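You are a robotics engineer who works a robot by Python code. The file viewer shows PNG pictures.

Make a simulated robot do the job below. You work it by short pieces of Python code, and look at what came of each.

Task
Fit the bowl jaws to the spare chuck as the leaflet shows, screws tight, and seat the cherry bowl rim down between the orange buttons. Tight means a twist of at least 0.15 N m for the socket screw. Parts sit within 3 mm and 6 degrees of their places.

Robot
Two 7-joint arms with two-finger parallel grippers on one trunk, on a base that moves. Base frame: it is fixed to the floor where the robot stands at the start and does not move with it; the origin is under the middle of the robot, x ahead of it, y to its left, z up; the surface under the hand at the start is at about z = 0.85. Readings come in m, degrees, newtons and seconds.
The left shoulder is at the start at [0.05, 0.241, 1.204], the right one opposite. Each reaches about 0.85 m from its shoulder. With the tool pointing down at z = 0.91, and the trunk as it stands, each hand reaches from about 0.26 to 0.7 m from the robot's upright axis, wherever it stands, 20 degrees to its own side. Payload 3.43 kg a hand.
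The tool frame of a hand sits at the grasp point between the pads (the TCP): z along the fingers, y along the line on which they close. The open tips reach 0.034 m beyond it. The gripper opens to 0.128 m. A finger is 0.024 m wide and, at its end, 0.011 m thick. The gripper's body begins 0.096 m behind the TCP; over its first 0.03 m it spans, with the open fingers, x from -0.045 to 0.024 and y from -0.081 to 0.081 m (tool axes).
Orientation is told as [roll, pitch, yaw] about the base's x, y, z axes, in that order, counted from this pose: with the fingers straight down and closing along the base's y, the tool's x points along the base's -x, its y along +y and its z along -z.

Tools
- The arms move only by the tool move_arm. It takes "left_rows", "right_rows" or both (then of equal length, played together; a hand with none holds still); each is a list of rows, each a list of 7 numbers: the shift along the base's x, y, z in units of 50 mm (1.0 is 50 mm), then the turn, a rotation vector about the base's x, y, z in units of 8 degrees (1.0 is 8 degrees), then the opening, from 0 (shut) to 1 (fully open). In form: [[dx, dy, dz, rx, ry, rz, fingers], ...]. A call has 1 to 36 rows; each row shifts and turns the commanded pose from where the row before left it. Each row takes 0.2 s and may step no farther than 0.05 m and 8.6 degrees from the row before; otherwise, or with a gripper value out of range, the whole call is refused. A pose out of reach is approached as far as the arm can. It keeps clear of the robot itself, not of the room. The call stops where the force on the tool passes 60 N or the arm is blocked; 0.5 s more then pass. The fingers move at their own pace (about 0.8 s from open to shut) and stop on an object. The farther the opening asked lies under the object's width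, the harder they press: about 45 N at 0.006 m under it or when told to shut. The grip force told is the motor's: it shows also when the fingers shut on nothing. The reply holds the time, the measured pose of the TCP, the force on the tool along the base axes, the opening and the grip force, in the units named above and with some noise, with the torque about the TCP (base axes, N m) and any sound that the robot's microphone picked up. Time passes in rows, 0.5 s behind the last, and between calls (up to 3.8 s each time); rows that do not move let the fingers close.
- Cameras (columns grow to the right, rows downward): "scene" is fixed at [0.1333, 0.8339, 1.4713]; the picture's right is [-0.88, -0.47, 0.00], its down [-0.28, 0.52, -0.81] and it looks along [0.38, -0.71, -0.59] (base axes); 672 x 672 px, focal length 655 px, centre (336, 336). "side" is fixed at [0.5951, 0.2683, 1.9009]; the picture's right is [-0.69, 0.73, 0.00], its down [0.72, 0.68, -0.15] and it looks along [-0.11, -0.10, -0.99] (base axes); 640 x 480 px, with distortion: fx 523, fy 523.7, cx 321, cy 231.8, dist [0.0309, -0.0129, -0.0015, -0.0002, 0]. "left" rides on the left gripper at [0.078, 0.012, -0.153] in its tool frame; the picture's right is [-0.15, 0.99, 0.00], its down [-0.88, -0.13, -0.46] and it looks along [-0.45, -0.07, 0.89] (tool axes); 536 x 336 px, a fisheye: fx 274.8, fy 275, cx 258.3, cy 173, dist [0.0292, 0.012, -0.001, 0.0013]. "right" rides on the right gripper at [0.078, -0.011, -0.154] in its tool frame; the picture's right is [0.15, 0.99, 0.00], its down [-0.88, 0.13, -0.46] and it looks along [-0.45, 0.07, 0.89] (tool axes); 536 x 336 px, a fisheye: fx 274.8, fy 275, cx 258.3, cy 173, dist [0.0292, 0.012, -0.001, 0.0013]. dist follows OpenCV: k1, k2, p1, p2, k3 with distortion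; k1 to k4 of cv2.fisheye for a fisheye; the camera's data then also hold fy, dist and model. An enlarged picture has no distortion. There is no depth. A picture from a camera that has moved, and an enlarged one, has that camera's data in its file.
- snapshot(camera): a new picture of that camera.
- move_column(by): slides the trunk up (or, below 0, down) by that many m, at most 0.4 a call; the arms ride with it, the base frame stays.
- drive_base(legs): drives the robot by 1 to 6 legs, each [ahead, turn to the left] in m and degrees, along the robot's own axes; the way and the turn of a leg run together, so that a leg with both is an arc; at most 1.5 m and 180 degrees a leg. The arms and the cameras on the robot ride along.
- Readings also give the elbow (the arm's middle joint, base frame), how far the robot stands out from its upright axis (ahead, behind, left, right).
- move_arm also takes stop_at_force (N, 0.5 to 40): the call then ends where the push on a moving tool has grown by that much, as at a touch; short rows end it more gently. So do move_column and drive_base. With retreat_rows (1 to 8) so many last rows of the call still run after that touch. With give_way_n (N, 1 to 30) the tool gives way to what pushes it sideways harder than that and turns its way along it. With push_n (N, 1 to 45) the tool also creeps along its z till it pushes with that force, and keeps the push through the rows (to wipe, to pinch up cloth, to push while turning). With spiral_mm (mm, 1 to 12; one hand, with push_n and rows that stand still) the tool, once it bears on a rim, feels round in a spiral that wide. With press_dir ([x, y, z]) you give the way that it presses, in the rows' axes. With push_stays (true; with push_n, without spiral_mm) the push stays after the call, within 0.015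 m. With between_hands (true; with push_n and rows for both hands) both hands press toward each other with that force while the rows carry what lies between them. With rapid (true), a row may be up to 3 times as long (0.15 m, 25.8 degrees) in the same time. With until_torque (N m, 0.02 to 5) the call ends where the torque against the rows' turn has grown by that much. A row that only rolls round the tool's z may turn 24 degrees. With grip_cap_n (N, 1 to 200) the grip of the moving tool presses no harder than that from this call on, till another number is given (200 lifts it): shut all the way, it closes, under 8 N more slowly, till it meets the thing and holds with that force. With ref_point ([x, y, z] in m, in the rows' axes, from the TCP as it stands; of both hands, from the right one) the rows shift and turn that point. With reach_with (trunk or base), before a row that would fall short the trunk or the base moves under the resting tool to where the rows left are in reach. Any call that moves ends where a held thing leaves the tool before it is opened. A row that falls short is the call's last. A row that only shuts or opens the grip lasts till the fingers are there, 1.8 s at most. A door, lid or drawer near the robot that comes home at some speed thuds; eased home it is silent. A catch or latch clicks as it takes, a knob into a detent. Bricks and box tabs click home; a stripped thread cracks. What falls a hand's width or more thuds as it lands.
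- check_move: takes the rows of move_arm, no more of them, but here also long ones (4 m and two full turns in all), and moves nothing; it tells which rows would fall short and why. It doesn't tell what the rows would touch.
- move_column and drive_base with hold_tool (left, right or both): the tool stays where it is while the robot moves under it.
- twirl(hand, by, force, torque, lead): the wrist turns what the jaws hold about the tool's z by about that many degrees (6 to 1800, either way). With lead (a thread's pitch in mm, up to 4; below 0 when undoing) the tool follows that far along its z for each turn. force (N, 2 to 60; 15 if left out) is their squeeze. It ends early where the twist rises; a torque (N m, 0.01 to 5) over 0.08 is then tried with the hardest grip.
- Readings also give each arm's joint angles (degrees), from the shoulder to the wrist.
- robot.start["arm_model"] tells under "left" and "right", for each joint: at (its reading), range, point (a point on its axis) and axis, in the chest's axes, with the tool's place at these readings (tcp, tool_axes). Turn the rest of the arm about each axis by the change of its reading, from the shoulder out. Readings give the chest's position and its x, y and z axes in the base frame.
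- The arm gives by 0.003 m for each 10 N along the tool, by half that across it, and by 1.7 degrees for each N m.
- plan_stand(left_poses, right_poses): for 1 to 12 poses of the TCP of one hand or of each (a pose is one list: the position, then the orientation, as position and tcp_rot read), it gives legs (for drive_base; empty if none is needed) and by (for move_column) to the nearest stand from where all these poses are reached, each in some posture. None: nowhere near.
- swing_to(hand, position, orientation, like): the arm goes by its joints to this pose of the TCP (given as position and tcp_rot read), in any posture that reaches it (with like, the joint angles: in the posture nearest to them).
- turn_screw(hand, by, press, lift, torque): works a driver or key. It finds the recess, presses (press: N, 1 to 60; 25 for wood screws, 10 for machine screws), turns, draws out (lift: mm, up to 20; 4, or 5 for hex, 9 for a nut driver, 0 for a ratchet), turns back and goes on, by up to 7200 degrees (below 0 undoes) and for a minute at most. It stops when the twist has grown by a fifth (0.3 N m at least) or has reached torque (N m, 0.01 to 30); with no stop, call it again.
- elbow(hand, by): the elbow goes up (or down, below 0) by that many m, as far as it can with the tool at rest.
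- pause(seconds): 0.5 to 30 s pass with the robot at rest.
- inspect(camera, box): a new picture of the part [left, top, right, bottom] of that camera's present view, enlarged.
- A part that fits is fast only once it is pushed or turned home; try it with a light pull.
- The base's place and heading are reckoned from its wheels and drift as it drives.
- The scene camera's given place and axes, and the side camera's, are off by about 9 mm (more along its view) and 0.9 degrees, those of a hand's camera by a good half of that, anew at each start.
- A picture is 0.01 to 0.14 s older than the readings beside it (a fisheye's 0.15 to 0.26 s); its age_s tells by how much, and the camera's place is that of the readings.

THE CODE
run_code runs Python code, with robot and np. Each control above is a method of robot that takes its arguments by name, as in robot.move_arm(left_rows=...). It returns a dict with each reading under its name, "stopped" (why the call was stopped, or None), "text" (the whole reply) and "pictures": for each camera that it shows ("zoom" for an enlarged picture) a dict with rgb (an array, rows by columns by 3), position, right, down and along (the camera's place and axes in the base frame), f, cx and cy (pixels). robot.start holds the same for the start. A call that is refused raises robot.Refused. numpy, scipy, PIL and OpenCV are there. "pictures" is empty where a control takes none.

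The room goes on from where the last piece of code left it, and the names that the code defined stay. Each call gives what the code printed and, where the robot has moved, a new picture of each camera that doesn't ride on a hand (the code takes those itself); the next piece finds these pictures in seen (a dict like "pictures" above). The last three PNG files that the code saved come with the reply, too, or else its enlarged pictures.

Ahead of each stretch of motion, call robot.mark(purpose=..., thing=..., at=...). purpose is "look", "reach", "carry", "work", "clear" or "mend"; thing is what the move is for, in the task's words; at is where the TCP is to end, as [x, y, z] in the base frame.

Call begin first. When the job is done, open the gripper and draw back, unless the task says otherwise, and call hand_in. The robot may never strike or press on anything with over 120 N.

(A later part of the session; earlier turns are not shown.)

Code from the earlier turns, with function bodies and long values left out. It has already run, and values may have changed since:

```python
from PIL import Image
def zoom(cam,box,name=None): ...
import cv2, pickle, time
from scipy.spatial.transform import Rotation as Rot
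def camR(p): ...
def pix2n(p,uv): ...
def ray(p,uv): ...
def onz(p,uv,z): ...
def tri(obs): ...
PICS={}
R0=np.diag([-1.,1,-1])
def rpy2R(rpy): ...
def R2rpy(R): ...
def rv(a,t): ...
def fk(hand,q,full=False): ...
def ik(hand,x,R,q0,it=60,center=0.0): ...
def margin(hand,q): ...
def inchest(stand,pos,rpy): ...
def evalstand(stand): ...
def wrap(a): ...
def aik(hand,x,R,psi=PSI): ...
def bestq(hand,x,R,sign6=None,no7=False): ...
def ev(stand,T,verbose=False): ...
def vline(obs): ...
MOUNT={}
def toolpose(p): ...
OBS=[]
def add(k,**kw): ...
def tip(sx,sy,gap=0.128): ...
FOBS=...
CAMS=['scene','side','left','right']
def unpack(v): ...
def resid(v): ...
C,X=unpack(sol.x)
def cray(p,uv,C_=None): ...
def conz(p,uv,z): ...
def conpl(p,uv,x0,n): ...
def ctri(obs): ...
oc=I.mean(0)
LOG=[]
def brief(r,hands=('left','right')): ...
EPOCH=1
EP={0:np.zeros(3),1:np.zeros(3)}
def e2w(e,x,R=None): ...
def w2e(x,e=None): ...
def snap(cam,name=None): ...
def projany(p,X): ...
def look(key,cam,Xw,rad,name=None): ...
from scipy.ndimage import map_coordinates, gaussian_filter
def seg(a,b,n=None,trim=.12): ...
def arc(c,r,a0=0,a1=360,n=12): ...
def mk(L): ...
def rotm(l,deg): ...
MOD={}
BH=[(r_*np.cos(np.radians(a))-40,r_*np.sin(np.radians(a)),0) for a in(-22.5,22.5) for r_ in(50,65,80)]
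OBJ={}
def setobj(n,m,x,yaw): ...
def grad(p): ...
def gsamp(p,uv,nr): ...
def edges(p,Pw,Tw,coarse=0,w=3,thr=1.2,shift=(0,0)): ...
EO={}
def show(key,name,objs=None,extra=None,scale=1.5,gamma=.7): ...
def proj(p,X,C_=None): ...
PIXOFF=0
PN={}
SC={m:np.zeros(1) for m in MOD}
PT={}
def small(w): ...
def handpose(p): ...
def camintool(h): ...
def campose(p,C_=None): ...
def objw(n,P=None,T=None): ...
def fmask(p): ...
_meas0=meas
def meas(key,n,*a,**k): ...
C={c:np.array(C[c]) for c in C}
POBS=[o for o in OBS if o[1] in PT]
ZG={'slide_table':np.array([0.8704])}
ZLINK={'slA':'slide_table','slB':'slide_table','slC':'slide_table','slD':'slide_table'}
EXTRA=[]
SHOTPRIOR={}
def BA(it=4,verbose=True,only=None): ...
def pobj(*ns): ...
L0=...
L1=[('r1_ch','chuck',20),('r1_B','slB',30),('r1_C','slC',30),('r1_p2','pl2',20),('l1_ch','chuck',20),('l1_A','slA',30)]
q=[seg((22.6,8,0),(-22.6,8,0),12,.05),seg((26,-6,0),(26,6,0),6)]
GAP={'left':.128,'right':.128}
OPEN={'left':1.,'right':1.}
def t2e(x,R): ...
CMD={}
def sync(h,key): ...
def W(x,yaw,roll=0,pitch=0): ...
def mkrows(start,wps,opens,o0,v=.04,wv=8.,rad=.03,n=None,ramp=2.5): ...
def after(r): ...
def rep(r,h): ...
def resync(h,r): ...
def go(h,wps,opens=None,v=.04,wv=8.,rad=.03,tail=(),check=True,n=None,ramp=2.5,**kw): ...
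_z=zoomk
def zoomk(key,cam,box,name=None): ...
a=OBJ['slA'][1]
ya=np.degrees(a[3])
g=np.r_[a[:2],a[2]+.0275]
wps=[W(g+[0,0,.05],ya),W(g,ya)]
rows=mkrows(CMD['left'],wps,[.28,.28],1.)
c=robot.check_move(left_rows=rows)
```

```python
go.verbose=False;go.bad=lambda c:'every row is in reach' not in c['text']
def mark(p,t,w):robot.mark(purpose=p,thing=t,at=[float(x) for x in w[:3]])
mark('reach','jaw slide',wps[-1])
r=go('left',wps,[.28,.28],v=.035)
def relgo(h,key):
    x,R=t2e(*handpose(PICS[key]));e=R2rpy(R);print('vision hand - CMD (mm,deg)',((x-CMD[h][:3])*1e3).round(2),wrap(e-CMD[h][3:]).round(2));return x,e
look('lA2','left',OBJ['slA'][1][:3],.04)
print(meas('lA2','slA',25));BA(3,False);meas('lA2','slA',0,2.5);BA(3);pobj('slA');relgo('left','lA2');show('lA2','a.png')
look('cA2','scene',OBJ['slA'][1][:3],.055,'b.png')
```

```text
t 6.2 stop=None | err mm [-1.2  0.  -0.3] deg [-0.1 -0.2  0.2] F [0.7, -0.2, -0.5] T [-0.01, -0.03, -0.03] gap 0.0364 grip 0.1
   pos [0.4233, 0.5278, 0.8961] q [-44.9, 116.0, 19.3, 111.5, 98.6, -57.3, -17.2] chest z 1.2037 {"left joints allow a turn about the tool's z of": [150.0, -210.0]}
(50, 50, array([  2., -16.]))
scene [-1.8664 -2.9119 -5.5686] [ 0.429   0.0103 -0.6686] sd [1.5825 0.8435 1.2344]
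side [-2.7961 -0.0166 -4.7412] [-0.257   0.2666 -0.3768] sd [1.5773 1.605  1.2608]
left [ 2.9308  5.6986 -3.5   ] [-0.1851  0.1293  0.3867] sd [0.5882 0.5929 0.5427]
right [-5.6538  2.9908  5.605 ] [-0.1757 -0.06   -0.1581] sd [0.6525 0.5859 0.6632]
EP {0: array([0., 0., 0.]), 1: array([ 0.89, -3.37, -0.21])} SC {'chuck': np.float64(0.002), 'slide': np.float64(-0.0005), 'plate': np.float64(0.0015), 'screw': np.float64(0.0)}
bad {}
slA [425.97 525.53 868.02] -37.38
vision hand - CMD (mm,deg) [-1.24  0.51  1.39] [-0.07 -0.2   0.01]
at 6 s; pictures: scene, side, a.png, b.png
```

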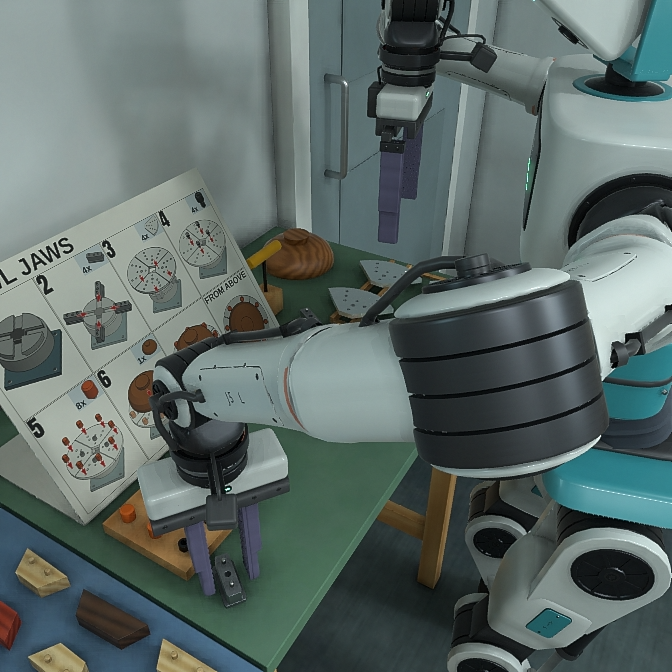

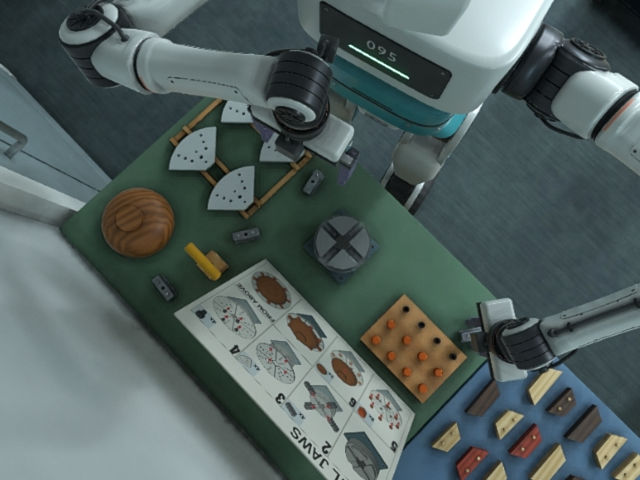

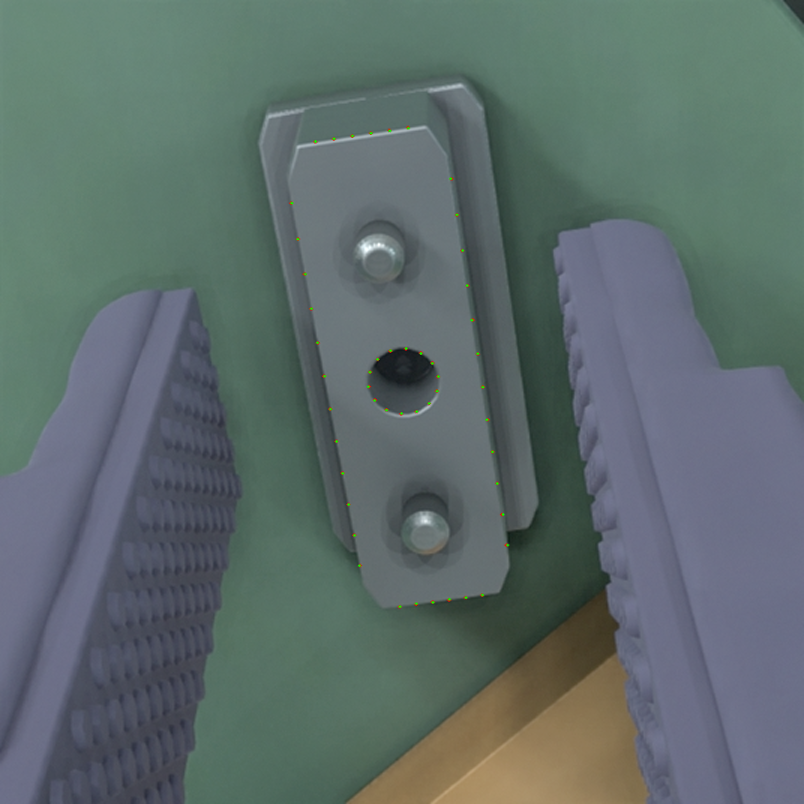

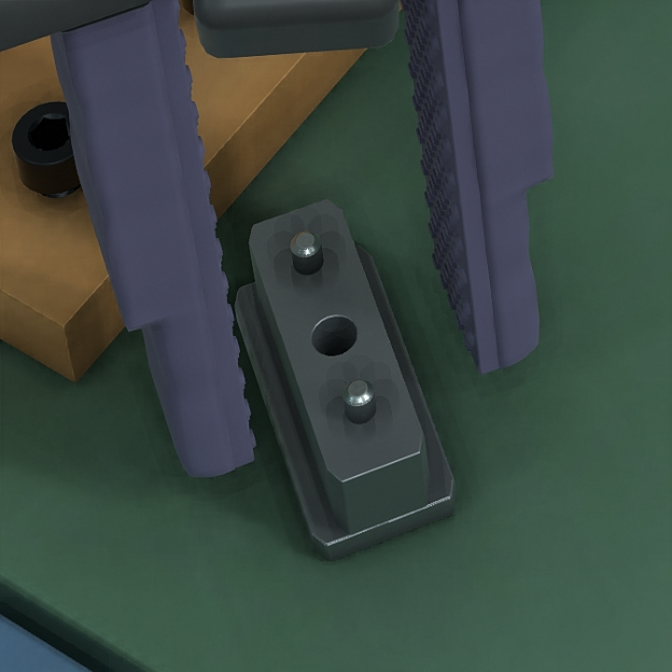

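```python
meas('cA2','slA',6)
x,R=handpose(PICS['lA2'])
for a,b in [((193/1.5,289/1.5),(481,373)),((559/1.5,233/1.5),(255,461))]:
    P,e=ctri([(PICS['lA2'],a),(PICS['cA2'],b)]);print((R.T@(P-x))*1e3,e,'below top',(OBJ['slA'][1][2]-P[2])*1e3)
print('slide in tool',R.T@(OBJ['slA'][1][:3]-x)*1e3)
```

```text
[  9.8004 -20.2893  39.1548] [0.12, 0.12] below top 9.37527692090434
[10.1185 18.3688 39.2849] [0.5, 0.5] below top 9.552108585309638
slide in tool [-0.1969  0.7629 29.789 ]
at 6 s; pictures: none, as the robot has not moved
```

```python
for k,uvs in (('lA2',[(193/1.5,289/1.5),(559/1.5,233/1.5)]),('cA2',[(481,373),(255,461)])):
    print(k,(conpl(PICS[k],uvs,x+R[:,0]*.012,R[:,0])-x)@R*1e3)
print((conpl(PICS['lA2'],[(241/1.5,495/1.5)],x-R[:,0]*.012,R[:,0])-x)@R*1e3)
T_=np.array([[a*.012,s*(.0182+b),.034] for a in(-1,1) for s in(-1,1) for b in (0.0007,.011)])@R.T+x
show('lA2','a.png',extra=T_);show('cA2','b.png',extra=T_)
look('sA2','side',OBJ['slA'][1][:3],.05,'c.png')
```

```text
lA2 [[ 12.     -19.0243  32.333 ]
 [ 12.      18.6534  32.8446]]
cA2 [[ 12.     -19.917   35.7928]
 [ 12.      18.117   36.7323]]
[[-12.     -18.8397  33.4468]]
at 6 s; pictures: a.png, b.png, c.png
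```

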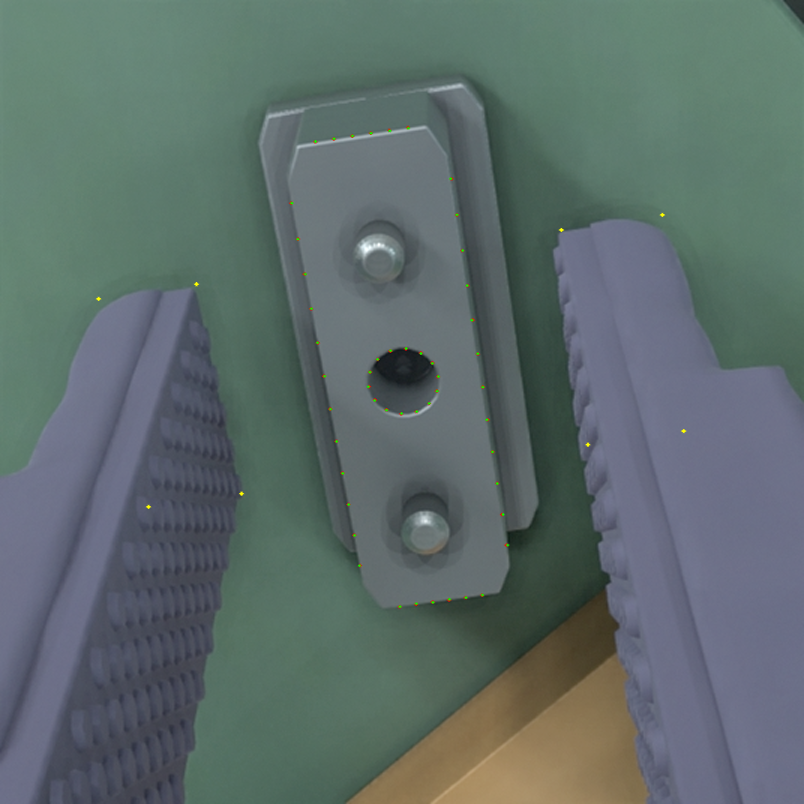

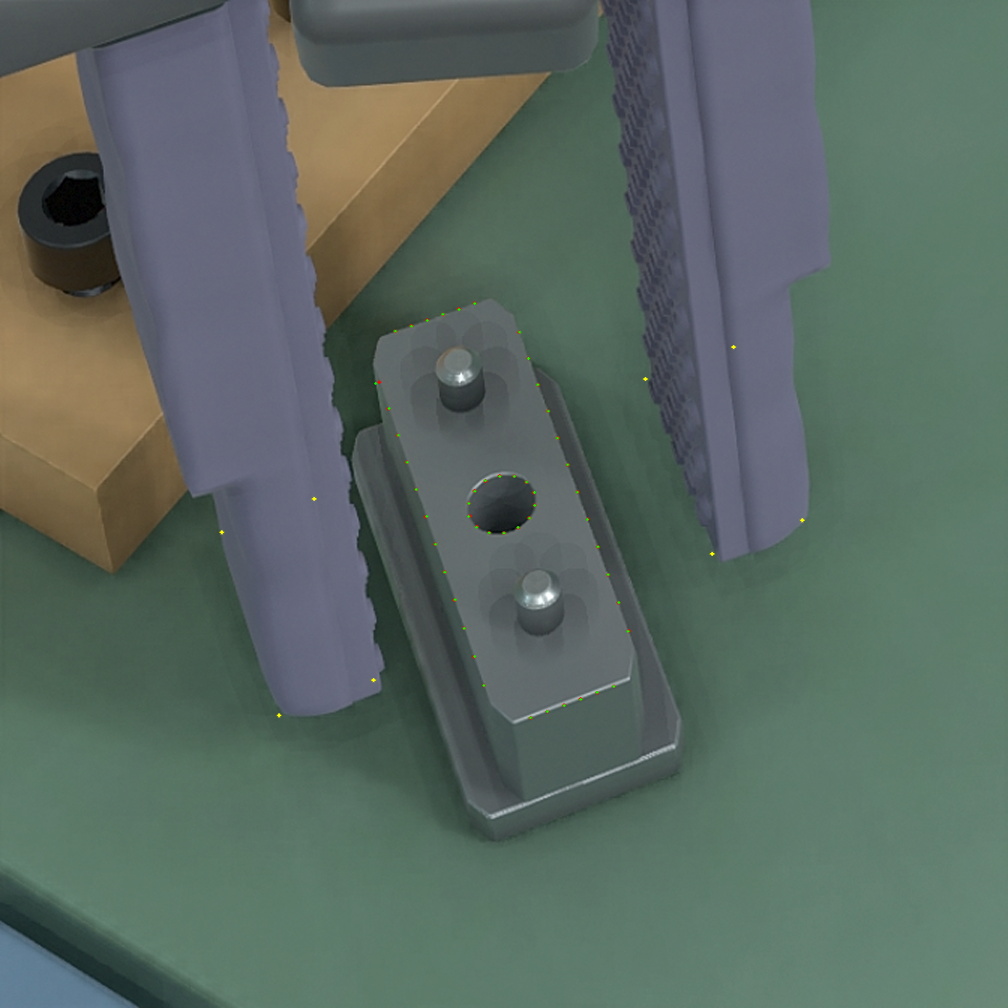

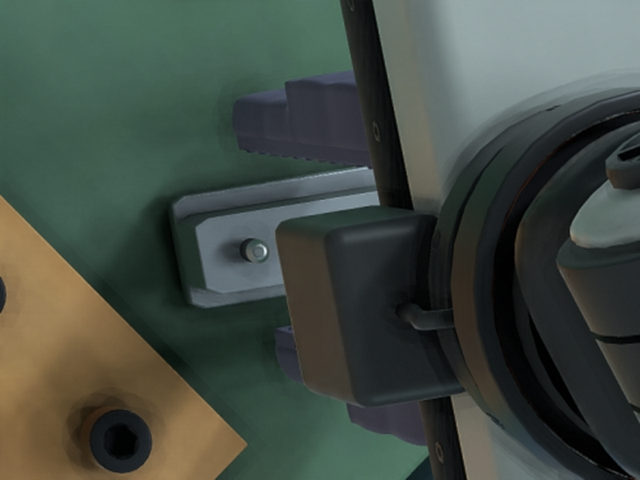

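```python
FP=np.array([.0117,.0008])
def addtip(k,hk,sx,sy,uv,gap=None,sg=.0003):
    p=PICS[k];ph=PICS[hk];g=gap or ph['gap']
    def f():
        x,R=handpose(ph);q,z=proj(p,x+R@np.array([sx*FP[0],sy*(g/2+FP[1]),.034]));return (q[0]-uv)*z[0]/p['f']/sg
    PN.setdefault(ph['shot'],np.zeros(6))
    EXTRA.append(((k,'tip'),f,[C[p['cam']],C[ph['cam']],PN[ph['shot']],FP]+([EP[ph['epoch']]] if ph['epoch'] else []),2))
for k,h,t,uv in FOBS:
    addtip(k,k if PICS[k]['cam']==h else h[0]+'_f',np.sign(t[0]),np.sign(t[1]),uv,.128,.0008 if k=='s_lf' else .0005)
FOBS=[]
EXTRA.append(('FP',lambda:(FP-[.0117,.0008])/.0005,[FP],None))
addtip('lA2','lA2',1,-1,(193/1.5,289/1.5));addtip('lA2','lA2',1,1,(559/1.5,233/1.5));addtip('lA2','lA2',-1,-1,(241/1.5,495/1.5))
addtip('cA2','lA2',1,-1,(481,373));addtip('cA2','lA2',1,1,(255,461))
BA(5);print(FP);pobj();relgo('left','lA2')
print([ (e[0],e[1]().round(1)) for e in EXTRA])
x,R=handpose(PICS['lA2']);print('slide in tool',R.T@(OBJ['slA'][1][:3]-x)*1e3)
```

```text
scene [-2.0559 -3.1216 -6.7305] [ 0.4433  0.0262 -0.6515] sd [1.4962 0.7934 1.2292]
side [-3.1229 -0.0711 -6.2366] [-0.2529  0.2946 -0.3641] sd [1.5514 1.5843 1.2852]
left [ 3.2427  5.7914 -4.8039] [-0.1832  0.1188  0.4264] sd [0.4262 0.4582 0.5439]
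right [-5.8361  2.8524  4.5124] [-0.1841 -0.0423 -0.1245] sd [0.5854 0.5251 0.6366]
EP {0: array([0., 0., 0.]), 1: array([ 1.11, -3.27, -0.2 ])} SC {'chuck': np.float64(0.003), 'slide': np.float64(-0.0), 'plate': np.float64(0.0025), 'screw': np.float64(0.0)}
bad {}
[0.0118 0.0009]
chuck [478.83 217.76 923.97] -1.98
slA [425.85 525.97 868.72] -37.41
slB [423.77  85.48 868.69] 11.54
slC [594.23  63.35 868.69] -33.67
slD [782.49  21.03 868.7 ] 82.83
pl2 [404.04   5.38 868.92] -92.1
vision hand - CMD (mm,deg) [-1.34  0.3   0.89] [-0.07 -0.21  0.01]
[(('l_f', 'tip'), array([-1.3, -1.2])), (('l_f', 'tip'), array([0.3, 0.4])), (('l_blk', 'tip'), array([ 0.1, -0.1])), (('l_blk', 'tip'), array([ 0.1, -0.3])), (('r_f', 'tip'), array([-0.5, -0.9])), (('r_f', 'tip'), array([0.4, 1.8])), (('r_f', 'tip'), array([-0.2, -0.8])), (('r_f', 'tip'), array([-1.1,  0.4])), (('c_lf', 'tip'), array([-0.2, -0.2])), (('c_lf', 'tip'), array([-0.5, -0. ])), (('c_rf', 'tip'), array([0., 0.])), (('c_rf', 'tip'), array([-0. ,  0.6])), (('s_lf', 'tip'), array([-0.8, -1. ])), (('s_lf', 'tip'), array([ 0.5, -0.1])), ('FP', array([0.1, 0.2])), (('lA2', 'tip'), array([-0. , -0.6])), (('lA2', 'tip'), array([ 0. , -0.2])), (('lA2', 'tip'), array([-1.4, -1.4])), (('cA2', 'tip'), array([-2.3, -2.5])), (('cA2', 'tip'), array([-3.1, -4.1]))]
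slide in tool [ 0.2613  1.128  28.5893]
at 6 s; pictures: none, as the robot has not moved
```

```python
def grip(h,o,n=1,**kw):
    r=robot.move_arm(**{h+'_rows':[[0,0,0,0,0,0,float(o)]]*n},**kw);after(r);OPEN[h]=o;rep(r,h);return r
def slot(k):
    # k: 0 +x, 1 +y, 2 -x, 3 -y ; outward unit vector and centre
    v=OBJ['chuck'][1];a=v[3]+k*np.pi/2;return v[:3].copy(),np.array([np.cos(a),np.sin(a),0]),np.degrees(a)
r=grip('left',0.)
assert 0.011<r['left_finger_gap']<0.02
del EO['cA2','slA']
c0,u,a=slot(1);yaw=a-180
ZSL=c0[2]+0.009+0.028
tgt=W(np.r_[(c0+u*0.086)[:2],ZSL+0.006],yaw)
mark('carry','jaw slide',W(np.r_[(c0+u*0.04)[:2],ZSL],yaw))
up=CMD['left'].copy();up[2]+=0.06
mid=W(np.r_[(c0+u*0.13)[:2],ZSL+0.012],yaw+8)
r=go('left',[up,mid,tgt],0.,v=.035)
look('lA3','left',c0+u*0.04,.075,'a.png');look('cA3','scene',c0+u*0.05,.07,'b.png')
```

```text
t 6.9 stop=None | err mm [-1.2 -0.1 -0.4] deg [-0.1 -0.2  0.2] F [-0.4, 0.0, 0.7] T [0.01, -0.04, 0.02] gap 0.0156 grip 44.7
   pos [0.4233, 0.5277, 0.896] q [-44.9, 116.0, 19.3, 111.5, 98.6, -57.3, -17.2] chest z 1.2036 {'left_mean force': [0.13, 0.07, -0.17], 'right_mean force': [0.12, -0.14, 0.26], "left joints allow a turn about the tool's z of": [150.0, -210.0]}
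t 9.4 stop=None | err mm [1.7 0.8 0.7] deg [ 0.1 -0.2  0.2] F [-0.5, 0.2, -2.1] T [-0.01, 0.0, 0.0] gap 0.0156 grip 45.2
   pos [0.4821, 0.3078, 0.9677] q [-55.0, 145.6, 48.4, 117.4, 108.9, -60.8, -37.4] chest z 1.2017 {"left joints allow a turn about the tool's z of": [130.0, -210.0]}
at 9 s; pictures: scene, side, a.png, b.png
```

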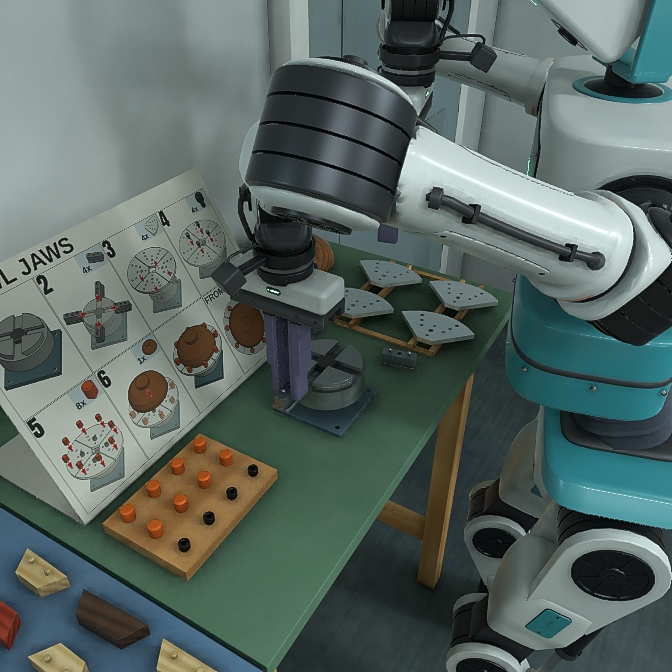

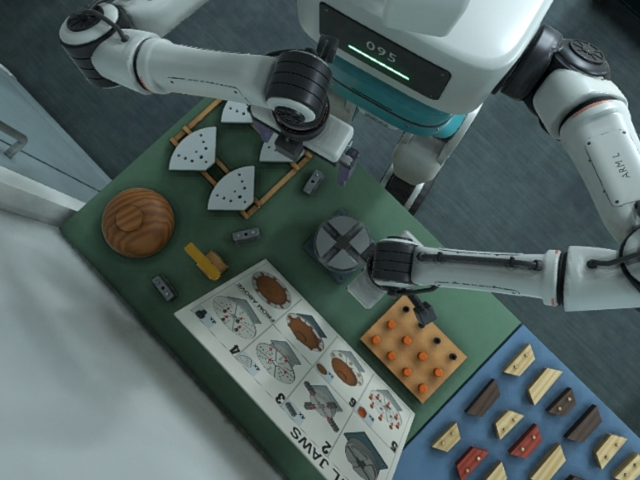

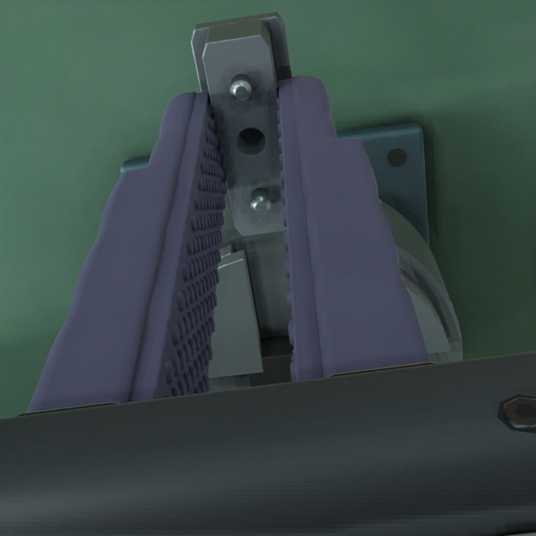

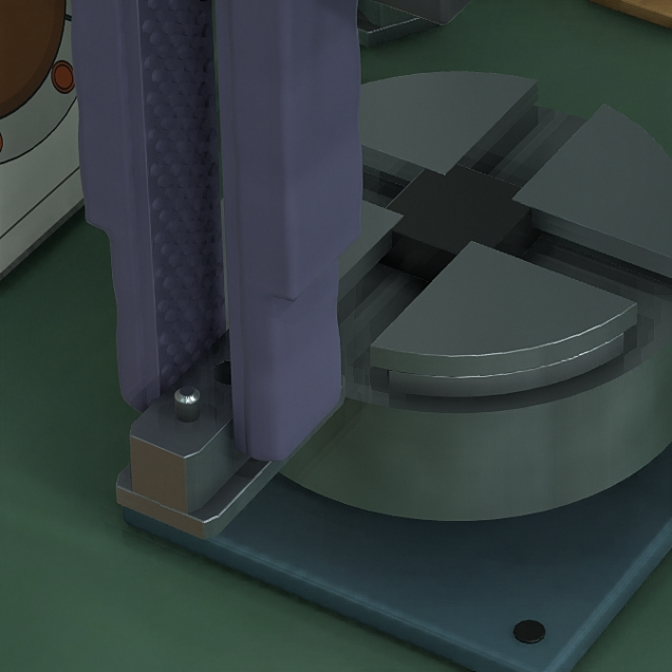

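```python
def objframe(n):
    o=OBJ[n];v=o[1]
    if len(o)==2:return v[:3],rv([0,0,1],v[3])
    x,R=handpose(PICS[o[2]]);return x+R@v[:3],R@small(v[3:])@o[3]
def objw(n,P=None,T=None):
    m=OBJ[n][0];x,R=objframe(n)
    if P is None:P,T=MOD[m]
    return (P*(1+SC[m][0]))@R.T+x,(None if T is None else T@R.T)
def handboxes(key):
    p=PICS[key];x,R=handpose(p);g=p['gap'];B=[]
    for s in(-1,1):
        B.append((x,R,np.array([0,s*(g/2+.0058),.017]),np.array([.0125,.0062,.0175])))
        B.append((x,R,np.array([0,s*(g/2+.0085),-.048]),np.array([.013,.009,.05])))
    B.append((x,R,np.array([-.002,0,-.125]),np.array([.027,.066,.0295])))
    return B
def objbox(n,c,hs):x,R=objframe(n);return (x,R,np.array(c)*1e-3,np.array(hs)*1e-3)
def visible(p,Pw,boxes,pad=.0004):
    o,_=campose(p);ok=np.ones(len(Pw),bool)
    for x,R,c,hs in boxes:
        a=(o-x)@R-c;b=(Pw-x)@R-c;d=b-a;d[np.abs(d)<1e-12]=1e-12
        t1=(-hs-pad-a)/d;t2=(hs+pad-a)/d;tn=np.minimum(t1,t2).max(1);tf=np.maximum(t1,t2).min(1)
        ok&=~((tn<tf)&(tn<1-.0015/np.linalg.norm(d,axis=1))&(tf>0))
    return ok
def meas(key,n,coarse=0,w=3,sel=None,shift=(0,0),thr=1.0,occ=None):
    p=PICS[key];grad(p);p['_m']=np.zeros_like(p['_m'])
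    if occ is not None:p.setdefault('occ',{})[n]=occ
    B=list(p.get('occ',{}).get(n,[]))
    if p['cam'] in('left','right'):B+=handboxes(key)
    Pw,Tw=objw(n);P=MOD[OBJ[n][0]][0];vis=visible(p,Pw,B)
    if sel is not None:p.setdefault('sel',{})[n]=sel
    if n in p.get('sel',{}):vis&=p['sel'][n](P*1e3)
    uv=proj(p,Pw)[0];H,Wd=p['rgb'].shape[:2];vis&=(uv>0).all(1)&(uv[:,0]<Wd)&(uv[:,1]<H)
    if vis.sum()<3:EO.pop((key,n),None);return 0
    m,nr,ok,sh=edges(p,Pw[vis],Tw[vis],coarse,w,thr,shift)
    EO[key,n]=(P[vis][ok],m[ok],nr[ok]);return int(ok.sum()),int(vis.sum()),sh
import inspect as _i
def BA(it=4,verbose=True,keys=None,free=None):
    blocks=[]
    def dep(p):
        d=[C[p['cam']]]
        if p['cam'] in('left','right'):
            PN.setdefault(p['shot'],np.zeros(6));d.append(PN[p['shot']])
            if p['epoch']:d.append(EP[p['epoch']])
        return d
    for (k,n),(P,m,nr) in EO.items():
        if len(P)<3 or (keys is not None and k not in keys):continue
        p=PICS[k];sg=0.6*np.sqrt(max(len(P),20)/20);o=OBJ[n]
        blocks.append(((k,n),lambda p=p,n=n,P=P,m=m,nr=nr,sg=sg:((proj(p,objw(n,P)[0])[0]-m)*nr).sum(1)/sg,dep(p)+[o[1],SC[o[0]]]+(dep(PICS[o[2]]) if len(o)>2 else []),0.8/sg))
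    for k,n,uv in POBS:
        if keys is not None and k not in keys:continue
        p=PICS[k];blocks.append(((k,n),lambda p=p,n=n,uv=uv:(proj(p,PT[n])[0][0]-uv)/1.2,dep(p)+[PT[n]],2))
    for c in CAMS:
        s=1 if c in('scene','side') else .7
        blocks.append((c,lambda c=c,s=s:C[c]/(s*np.r_[.005,.005,.008,[np.radians(.55)]*3]),[C[c]],None))
    for s_,v in PN.items():
        mu,sg=SHOTPRIOR.get(s_,(0,np.r_[[.0007]*3,[np.radians(.12)]*3]))
        blocks.append((s_,lambda v=v,mu=mu,sg=sg:(v-mu)/sg,[v],None))
    for e,v in EP.items():
        if e:blocks.append((e,lambda v=v:v/np.array([.01,.01,.02]),[v],None))
    for m,v in SC.items():blocks.append((m,lambda v=v:v/.002,[v],None))
    for n,g in ZLINK.items():blocks.append((n,lambda n=n,g=g:(OBJ[n][1][2:3]-ZG[g])/.0001,[OBJ[n][1],ZG[g]],None))
    blocks+=EXTRA
    fs=None if free is None else {id(a) for a in free}
    blocks=[(a,b,list({id(x):x for x in c if fs is None or id(x) in fs}.values()),d) for a,b,c,d in blocks]
    blocks=[b for b in blocks if b[2]]
    idx={};arrs=[];N=0
    for b in blocks:
        for a in b[2]:
            if id(a) not in idx:idx[id(a)]=N;arrs.append(a);N+=len(a)
    for _ in range(it):
        H=np.eye(N)*1e2;g=np.zeros(N);st={}
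        for nm,f,ds,rob in blocks:
            r=f();J=[];I=[]
            for a in ds:
                for j in range(len(a)):
                    a[j]+=1e-6;J.append((f()-r)*1e6);a[j]-=1e-6;I.append(idx[id(a)]+j)
            J=np.array(J);w=1/(1+(r/rob)**2) if rob and _>1 else (1/np.sqrt(1+(r/rob)**2) if rob else np.ones(len(r)))
            H[np.ix_(I,I)]+=(J*w)@J.T;g[I]+=(J*w)@r
            if rob and nm in EO:st[nm]=np.median(np.abs(r))*.8/rob
        d=-np.linalg.solve(H,g)
        for a in arrs:a+=d[idx[id(a)]:idx[id(a)]+len(a)]
    cov=np.linalg.inv(H);BA.sd=lambda a:np.sqrt(np.diag(cov))[idx[id(a)]:idx[id(a)]+len(a)]
    if verbose:
        if free is None:
            for c in CAMS:print(c,(C[c][:3]*1e3).round(2),np.degrees(C[c][3:]).round(3),'sd',(BA.sd(C[c])[:3]*1e3).round(2))
            print('EP',{e:(v*[1e3,1e3,57.3]).round(2) for e,v in EP.items()},'SC',{m:float(round(v[0],4)) for m,v in SC.items()})
        print('bad',{k:float(round(v,2)) for k,v in st.items() if v>.7})
    return st
def useread(key,h=None):
    # fold the second, independent pose reading into this shot's prior
    p=PICS[key];h=p['cam'];r=LOG[-1];x,R=toolpose(p)
    mu=np.r_[np.array(r[h+'_position'])-x,Rot.from_matrix(rpy2R(r[h+'_tcp_rot'])@R.T).as_rotvec()]*.5
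    SHOTPRIOR[p['shot']]=(mu,np.r_[[.0005]*3,[np.radians(.09)]*3]);PN.setdefault(p['shot'],mu.copy())
HELD={}
def hold(name,model,t,sg,Rb=R0):
    v=np.r_[t,0,0,0.];mu=v.copy();sg=np.r_[np.array(sg[:3])*1e-3,np.radians(sg[3:])]
    HELD[name]=(model,v,Rb);EXTRA.append((name,lambda:(v-mu)/sg,[v],None))
def heldat(name,key):
    m,v,Rb=HELD[name];n=name+'@'+key;OBJ[n]=[m,v,key,Rb];return n
def rel(n,ref='chuck'):
    x,R=objframe(n);x0,Rr=objframe(ref);return Rr.T@(x-x0)*1e3,Rot.from_matrix(Rr.T@R).as_euler('xyz',degrees=True)
def pobj(*ns):
    for n in ns or OBJ:
        x,R=objframe(n);print(n,(x*1e3).round(2),Rot.from_matrix(R).as_euler('xyz',degrees=True).round(2))
useread('lA3')
hold('hA','slide',[0.0003,0,.028],[1,.25,1.5,.3,1,.3]);n=heldat('hA','lA3')
look('lA3b','left',objframe(n)[0]-u*.02,.045);look('rA3','right',c0+u*.04,.075);useread('rA3')
HB=handboxes('lA3');SB=[objbox(n,(0,0,-10),(26,12,10))]
print(meas('lA3b',n,10),meas('cA3',n,10,occ=HB),meas('cA3','chuck',3,occ=HB+SB),meas('rA3','chuck',8),meas('rA3',n,8,occ=HB+handboxes('rA3')))
BA(4,False)
print(meas('lA3b',n,0),meas('cA3',n,0),meas('lA3b','chuck',8,occ=SB),meas('rA3',n,0))
BA(4);print(rel(n),HELD['hA'][1]*[1e3,1e3,1e3,57.3,57.3,57.3]);relgo('left','lA3')
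show('lA3b','a.png');show('cA3','b.png');show('rA3','c.png')
```

```text
(29, 30, array([0., 6.])) (17, 17, array([9., 2.])) (85, 85, array([0., 0.])) (93, 94, array([ 0., -2.])) 0
(31, 31, array([0., 0.])) (19, 19, array([0., 0.])) (12, 15, array([ 2., -7.])) 0
scene [-2.04 -3.22 -6.17] [ 0.445  0.02  -0.6  ] sd [1.46 0.75 1.  ]
side [-3.13 -0.67 -5.7 ] [-0.289  0.281 -0.329] sd [1.52 1.54 0.98]
left [ 3.25  5.36 -4.34] [-0.289  0.095  0.457] sd [0.4  0.44 0.48]
right [-5.78  2.74  4.98] [-0.256 -0.072 -0.109] sd [0.54 0.49 0.56]
EP {0: array([0., 0., 0.]), 1: array([ 0.56, -3.15, -0.24])} SC {'chuck': 0.0026, 'slide': -0.0002, 'plate': 0.0014, 'screw': 0.0}
bad {}
(array([ 0.1446, 86.955 , 16.526 ]), array([  0.0307,  -0.0726, -89.8773])) [-0.4187 -0.1203 27.3053  0.0113  0.1735  0.0082]
vision hand - CMD (mm,deg) [1.09 1.19 0.81] [ 0.04 -0.25  0.12]
at 9 s; pictures: a.png, b.png, c.png
```

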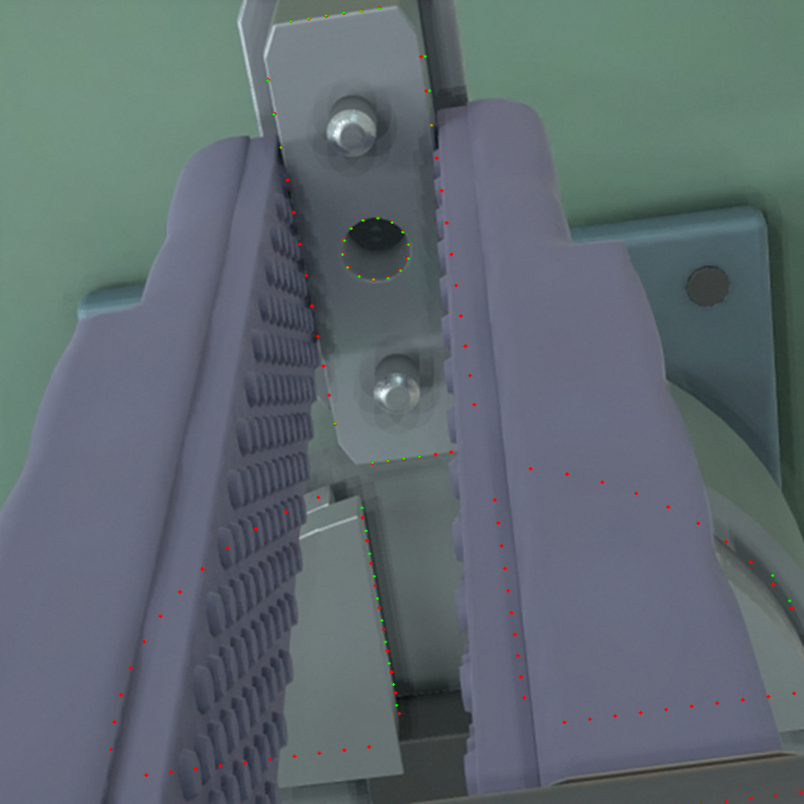

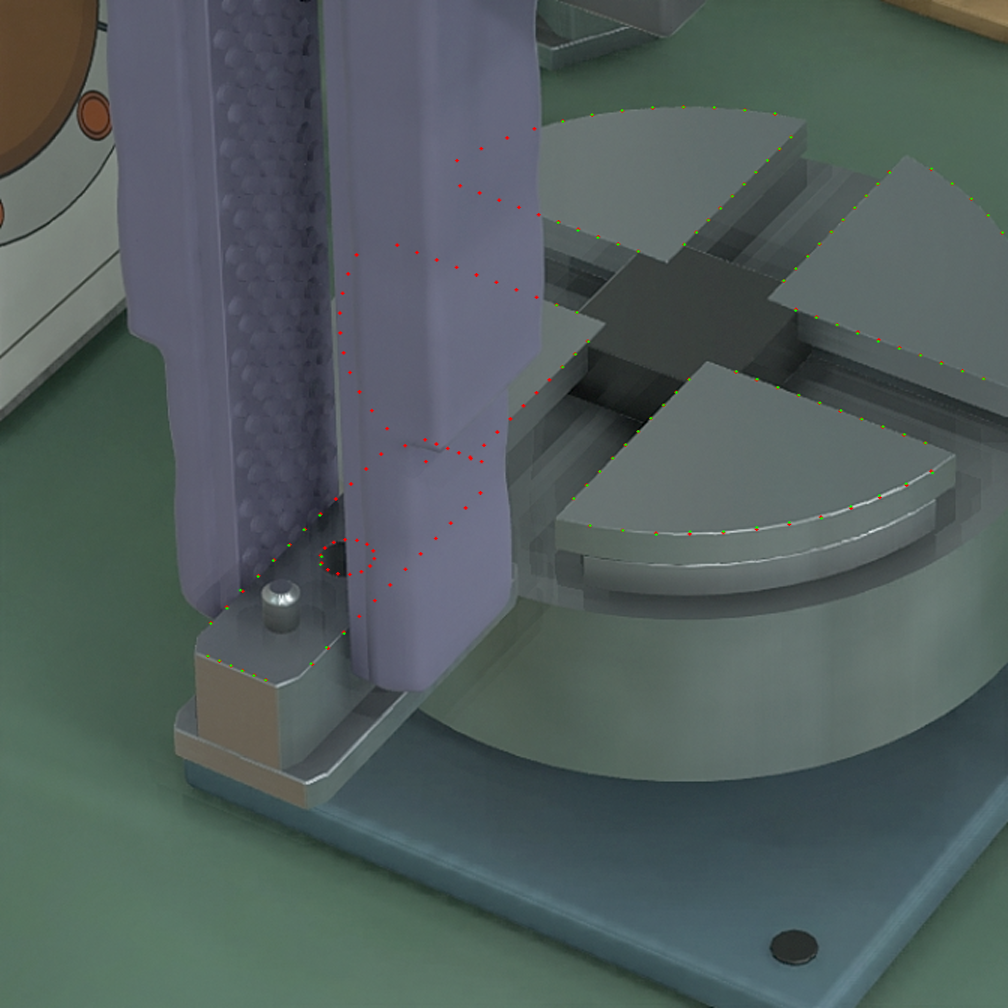

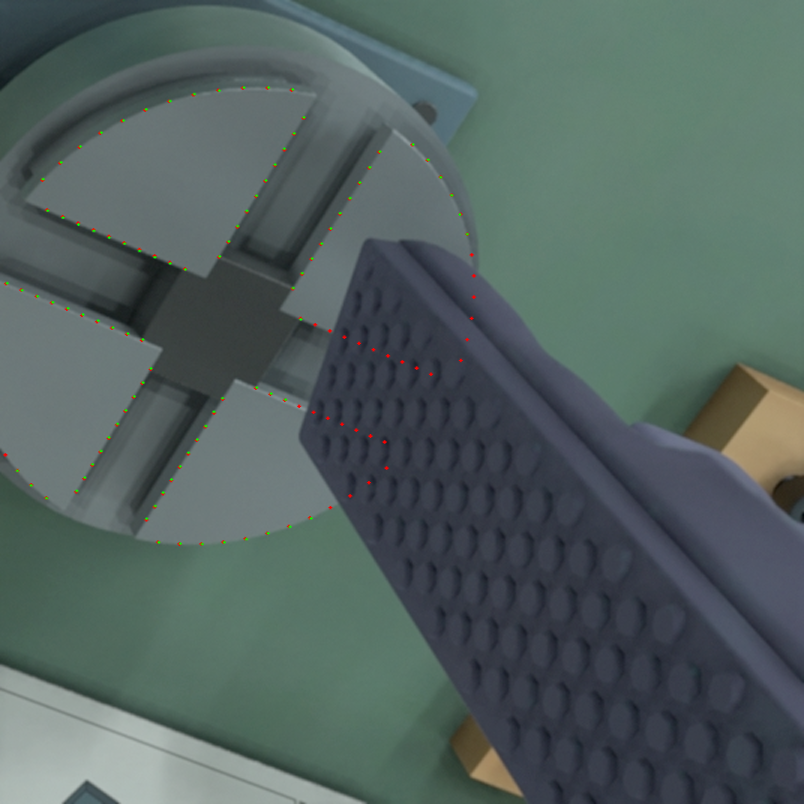

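```python
def rows_from(h,pts,o=None):
    rows=[];a=CMD[h].copy();o=OPEN[h] if o is None else o
    for b in pts:
        rot=Rot.from_matrix(rpy2R(b[3:6])@rpy2R(a[3:6]).T).as_rotvec(degrees=True)
        rows.append([float(x) for x in np.r_[(b[:3]-a[:3])/.05,rot/8,o]]);a=b
    return rows
def sh(h,d,dyaw=0,base=None):
    b=(CMD[h] if base is None else base).copy();b[:3]+=np.asarray(d)@rv([0,0,1],EP[EPOCH][2]);b[5]+=dyaw;return b
def play(h,rows,**kw):
    c=robot.check_move(**{h+'_rows':rows})
    if go.bad(c):print('NOT MOVED',c['text']);raise RuntimeError('check')
    r=robot.move_arm(**{h+'_rows':rows},**kw);after(r)
    R=rpy2R(CMD[h][3:]);y0=CMD[h][5]
    for w in rows:
        CMD[h][:3]+=np.array(w[:3])*.05;R=Rot.from_rotvec(np.array(w[3:6])*8,degrees=True).as_matrix()@R;y0+=w[5]*8
    e=R2rpy(R);e[2]=y0+wrap(e[2]-y0);CMD[h][3:]=e;OPEN[h]=rows[-1][6];rep(r,h)
    if r['stopped']:resync(h,r)
    return r
def lin(h,d,n,o=None):
    d=np.asarray(d)@rv([0,0,1],EP[EPOCH][2])/n
    return [[float(d[0]/.05),float(d[1]/.05),float(d[2]/.05),0,0,0,float(OPEN[h] if o is None else o)]]*n
def ledge(h,n,k,ztop=.0112):
    c0,u,a=slot(k);x,R=objframe(n);tgt=c0+u*.077+[0,0,ztop]
    dy=(a-np.degrees(np.arctan2(R[1,0],R[0,0]))+90)%180-90
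    b=sh(h,tgt-x,dy);m=sh(h,tgt-x+[0,0,.002],dy)
    return mkrows(CMD[h],[m,b],[OPEN[h]]*2,OPEN[h],v=.005,rad=.003,ramp=1.2)
rows=ledge('left',n,1)+lin('left',[0,0,-.0048],8)
r=play('left',rows,stop_at_force=2.5);print(len(rows));print(r['text'])
look('lA4','left',c0+u*.06+[0,0,.008],.045,'a.png');look('cA4','scene',c0+u*.06,.055,'b.png');useread('lA4')
```

```text
t 11.7 stop=stopped in row 9 (left hand): the force on the tool changed by as much as was asked; the commanded pose now lies on the row's line, as far along as the tool got | err mm [0.3 0.2 1.9] deg [ 0.  -0.3  0.4] F [-0.2, 0.1, 0.0] T [-0.03, 0.02, 0.0] gap 0.0156 grip 45.3
   pos [0.4802, 0.2972, 0.9587] q [-57.3, 146.8, 49.7, 117.6, 107.0, -60.3, -34.6] chest z 1.2052 {"left joints allow a turn about the tool's z of": [140.0, -200.0], 'stopped in row 9 (left hand)': "the force on the tool changed by as much as was asked; the commanded pose now lies on the row's line, as far along as the tool got"}
12
t: 11.7
left_position: [0.4802, 0.2972, 0.9587]
left_tcp_rot: [0.0, -0.3, -91.5]
left_ft_force: [-0.2, 0.1, 0.0]
left_torque: [-0.03, 0.02, 0.0]
left_finger_gap: 0.0156
left_grasp_force: 45.3
left_joint angles: [-57.3, 146.8, 49.7, 117.6, 107.0, -60.3, -34.6]
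left_elbow: [0.3189, 0.5112, 1.3396]
right_position: [0.4389, 0.0916, 1.1283]
right_tcp_rot: [-0.1, 0.1, 13.2]
right_ft_force: [0.5, -1.3, 0.9]
right_torque: [0.0, 0.01, 0.03]
right_finger_gap: 0.128
right_grasp_force: 0.2
right_joint angles: [98.2, 16.4, -66.2, 114.5, -71.0, 109.9, -76.9]
right_elbow: [0.5472, -0.1643, 1.2547]
left joints allow a turn about the tool's z of: [140.0, -200.0]
trunk travel left (down, up): [-0.376, 0.025]
robot x, y, heading: [0.1382, 0.0551, 13.3]
stands out: [0.459, 0.28, 0.469, 0.373]
chest position: [0.1357, 0.0564, 1.2052]
chest axes: [[0.9733, 0.2294, 0.0], [-0.2294, 0.9733, 0.0], [0.0, 0.0, 1.0]]
stopped in row 9 (left hand): the force on the tool changed by as much as was asked; the commanded pose now lies on the row's line, as far along as the tool got
at 12 s; pictures: scene, side, a.png, b.png
```

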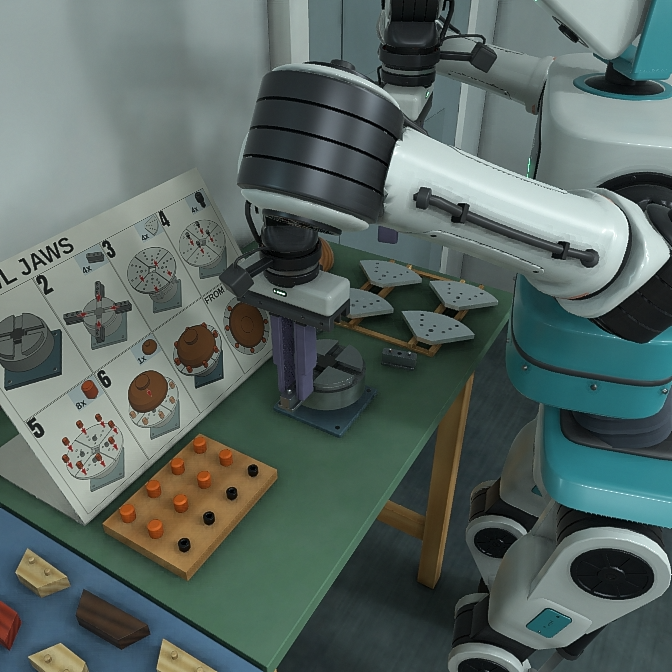

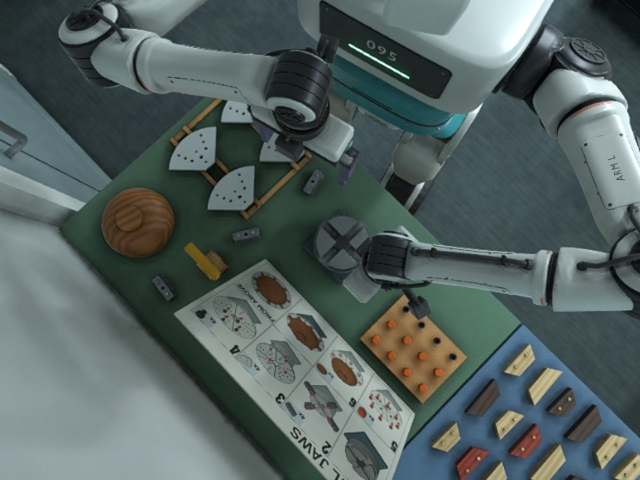

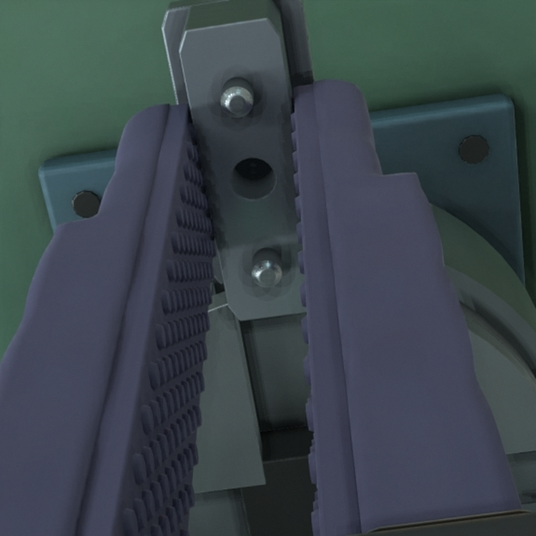

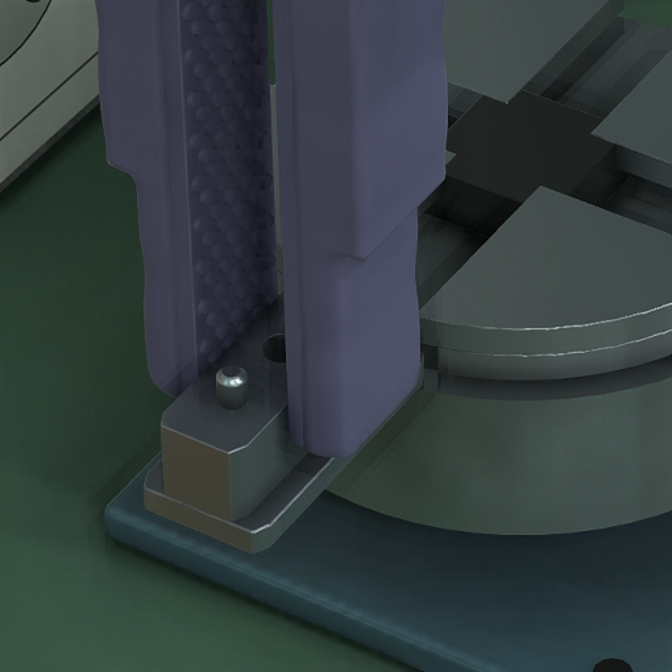

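```python
def bolts(z=-66.0,d=45,r=3.25):return [arc((sx*d,sy*d,z),r,n=10) for sx in(-1,1) for sy in(-1,1)]
print([((conz(PICS[k],[uv],OBJ['chuck'][1][2]-.066)[0]-OBJ['chuck'][1][:3])@rv([0,0,1],OBJ['chuck'][1][3])*1e3).round(1) for k,uv in [('c_ch',(87,478)),('c_ch',(417,615)),('c_ch',(604,392)),('s_ch',(504,278)),('s_ch',(85,272)),('l_ch',(401,94)),('lA3b',(708/1.5,286/1.5))]])
P,e=ctri([(PICS['c_ch'],(417,615)),(PICS['s_ch'],(504,278)),(PICS['l_ch'],(401,94)),(PICS['lA3b'],(708/1.5,286/1.5))]);print((P-OBJ['chuck'][1][:3])@rv([0,0,1],OBJ['chuck'][1][3])*1e3,e)
def fitheld(h,name,key,others=(),prev=None,sg=[1,.25,1,.4,2,.4],model='slide',box=((0,0,-10),(26,12,10)),statics=('chuck',),occ=(),co=8):
    hold(name,model,HELD[prev][1][:3].copy() if isinstance(prev,str) else prev,sg,HELD[prev][2] if isinstance(prev,str) else R0);n=heldat(name,key)
    fr=[HELD[name][1],PN[PICS[key]['shot']]];ks=[key]+list(others)
    for it in range(3):
        HB=handboxes(key);SB=[objbox(n,*box)]
        o=[meas(k,n,co if it==0 else 0,occ=(HB if k!=key else [])+list(occ)) for k in ks]
        if it:o+=[meas(key,s,0,4 if it==1 else 2.5,occ=SB+list(occ)) for s in statics]
        st=BA(4,False,keys=ks,free=fr)
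    print([x if x==0 else x[:2] for x in o],{k:float(round(v,2)) for k,v in st.items()})
    print('held',(HELD[name][1]*[1e3,1e3,1e3,57.3,57.3,57.3]).round(2),'in chuck',[a.round(2) for a in rel(n)]);relgo(h,key)
    return n
n=fitheld('left','hA4','lA4',['cA4'],'hA')
show('lA4','a.png');show('cA4','b.png')
```

```text
[array([ 44.2,  45.8, -66. ]), array([-45.6,  45.6, -66. ]), array([-45.4, -44.3, -66. ]), array([-44.9,  45.1, -66. ]), array([ 44.6, -44.8, -66. ]), array([-44.8,  45.6, -66. ]), array([ 45.2,  39.4, -66. ])]
[-19.0025  39.6786 -75.837 ] [20.88, 27.58, 20.16, 64.94]
[(32, 32), (16, 16), (15, 15)] {('lA4', 'hA4@lA4'): 0.23, ('cA4', 'hA4@lA4'): 0.32, ('lA4', 'chuck'): 0.29}
held [-0.35 -0.18 27.23 -0.05  0.35  0.21] in chuck [array([-0.99, 76.69,  9.35]), array([  0.01,   0.04, -89.88])]
vision hand - CMD (mm,deg) [-0.08  0.71  1.82] [-0.04 -0.31  0.44]
at 12 s; pictures: a.png, b.png
```

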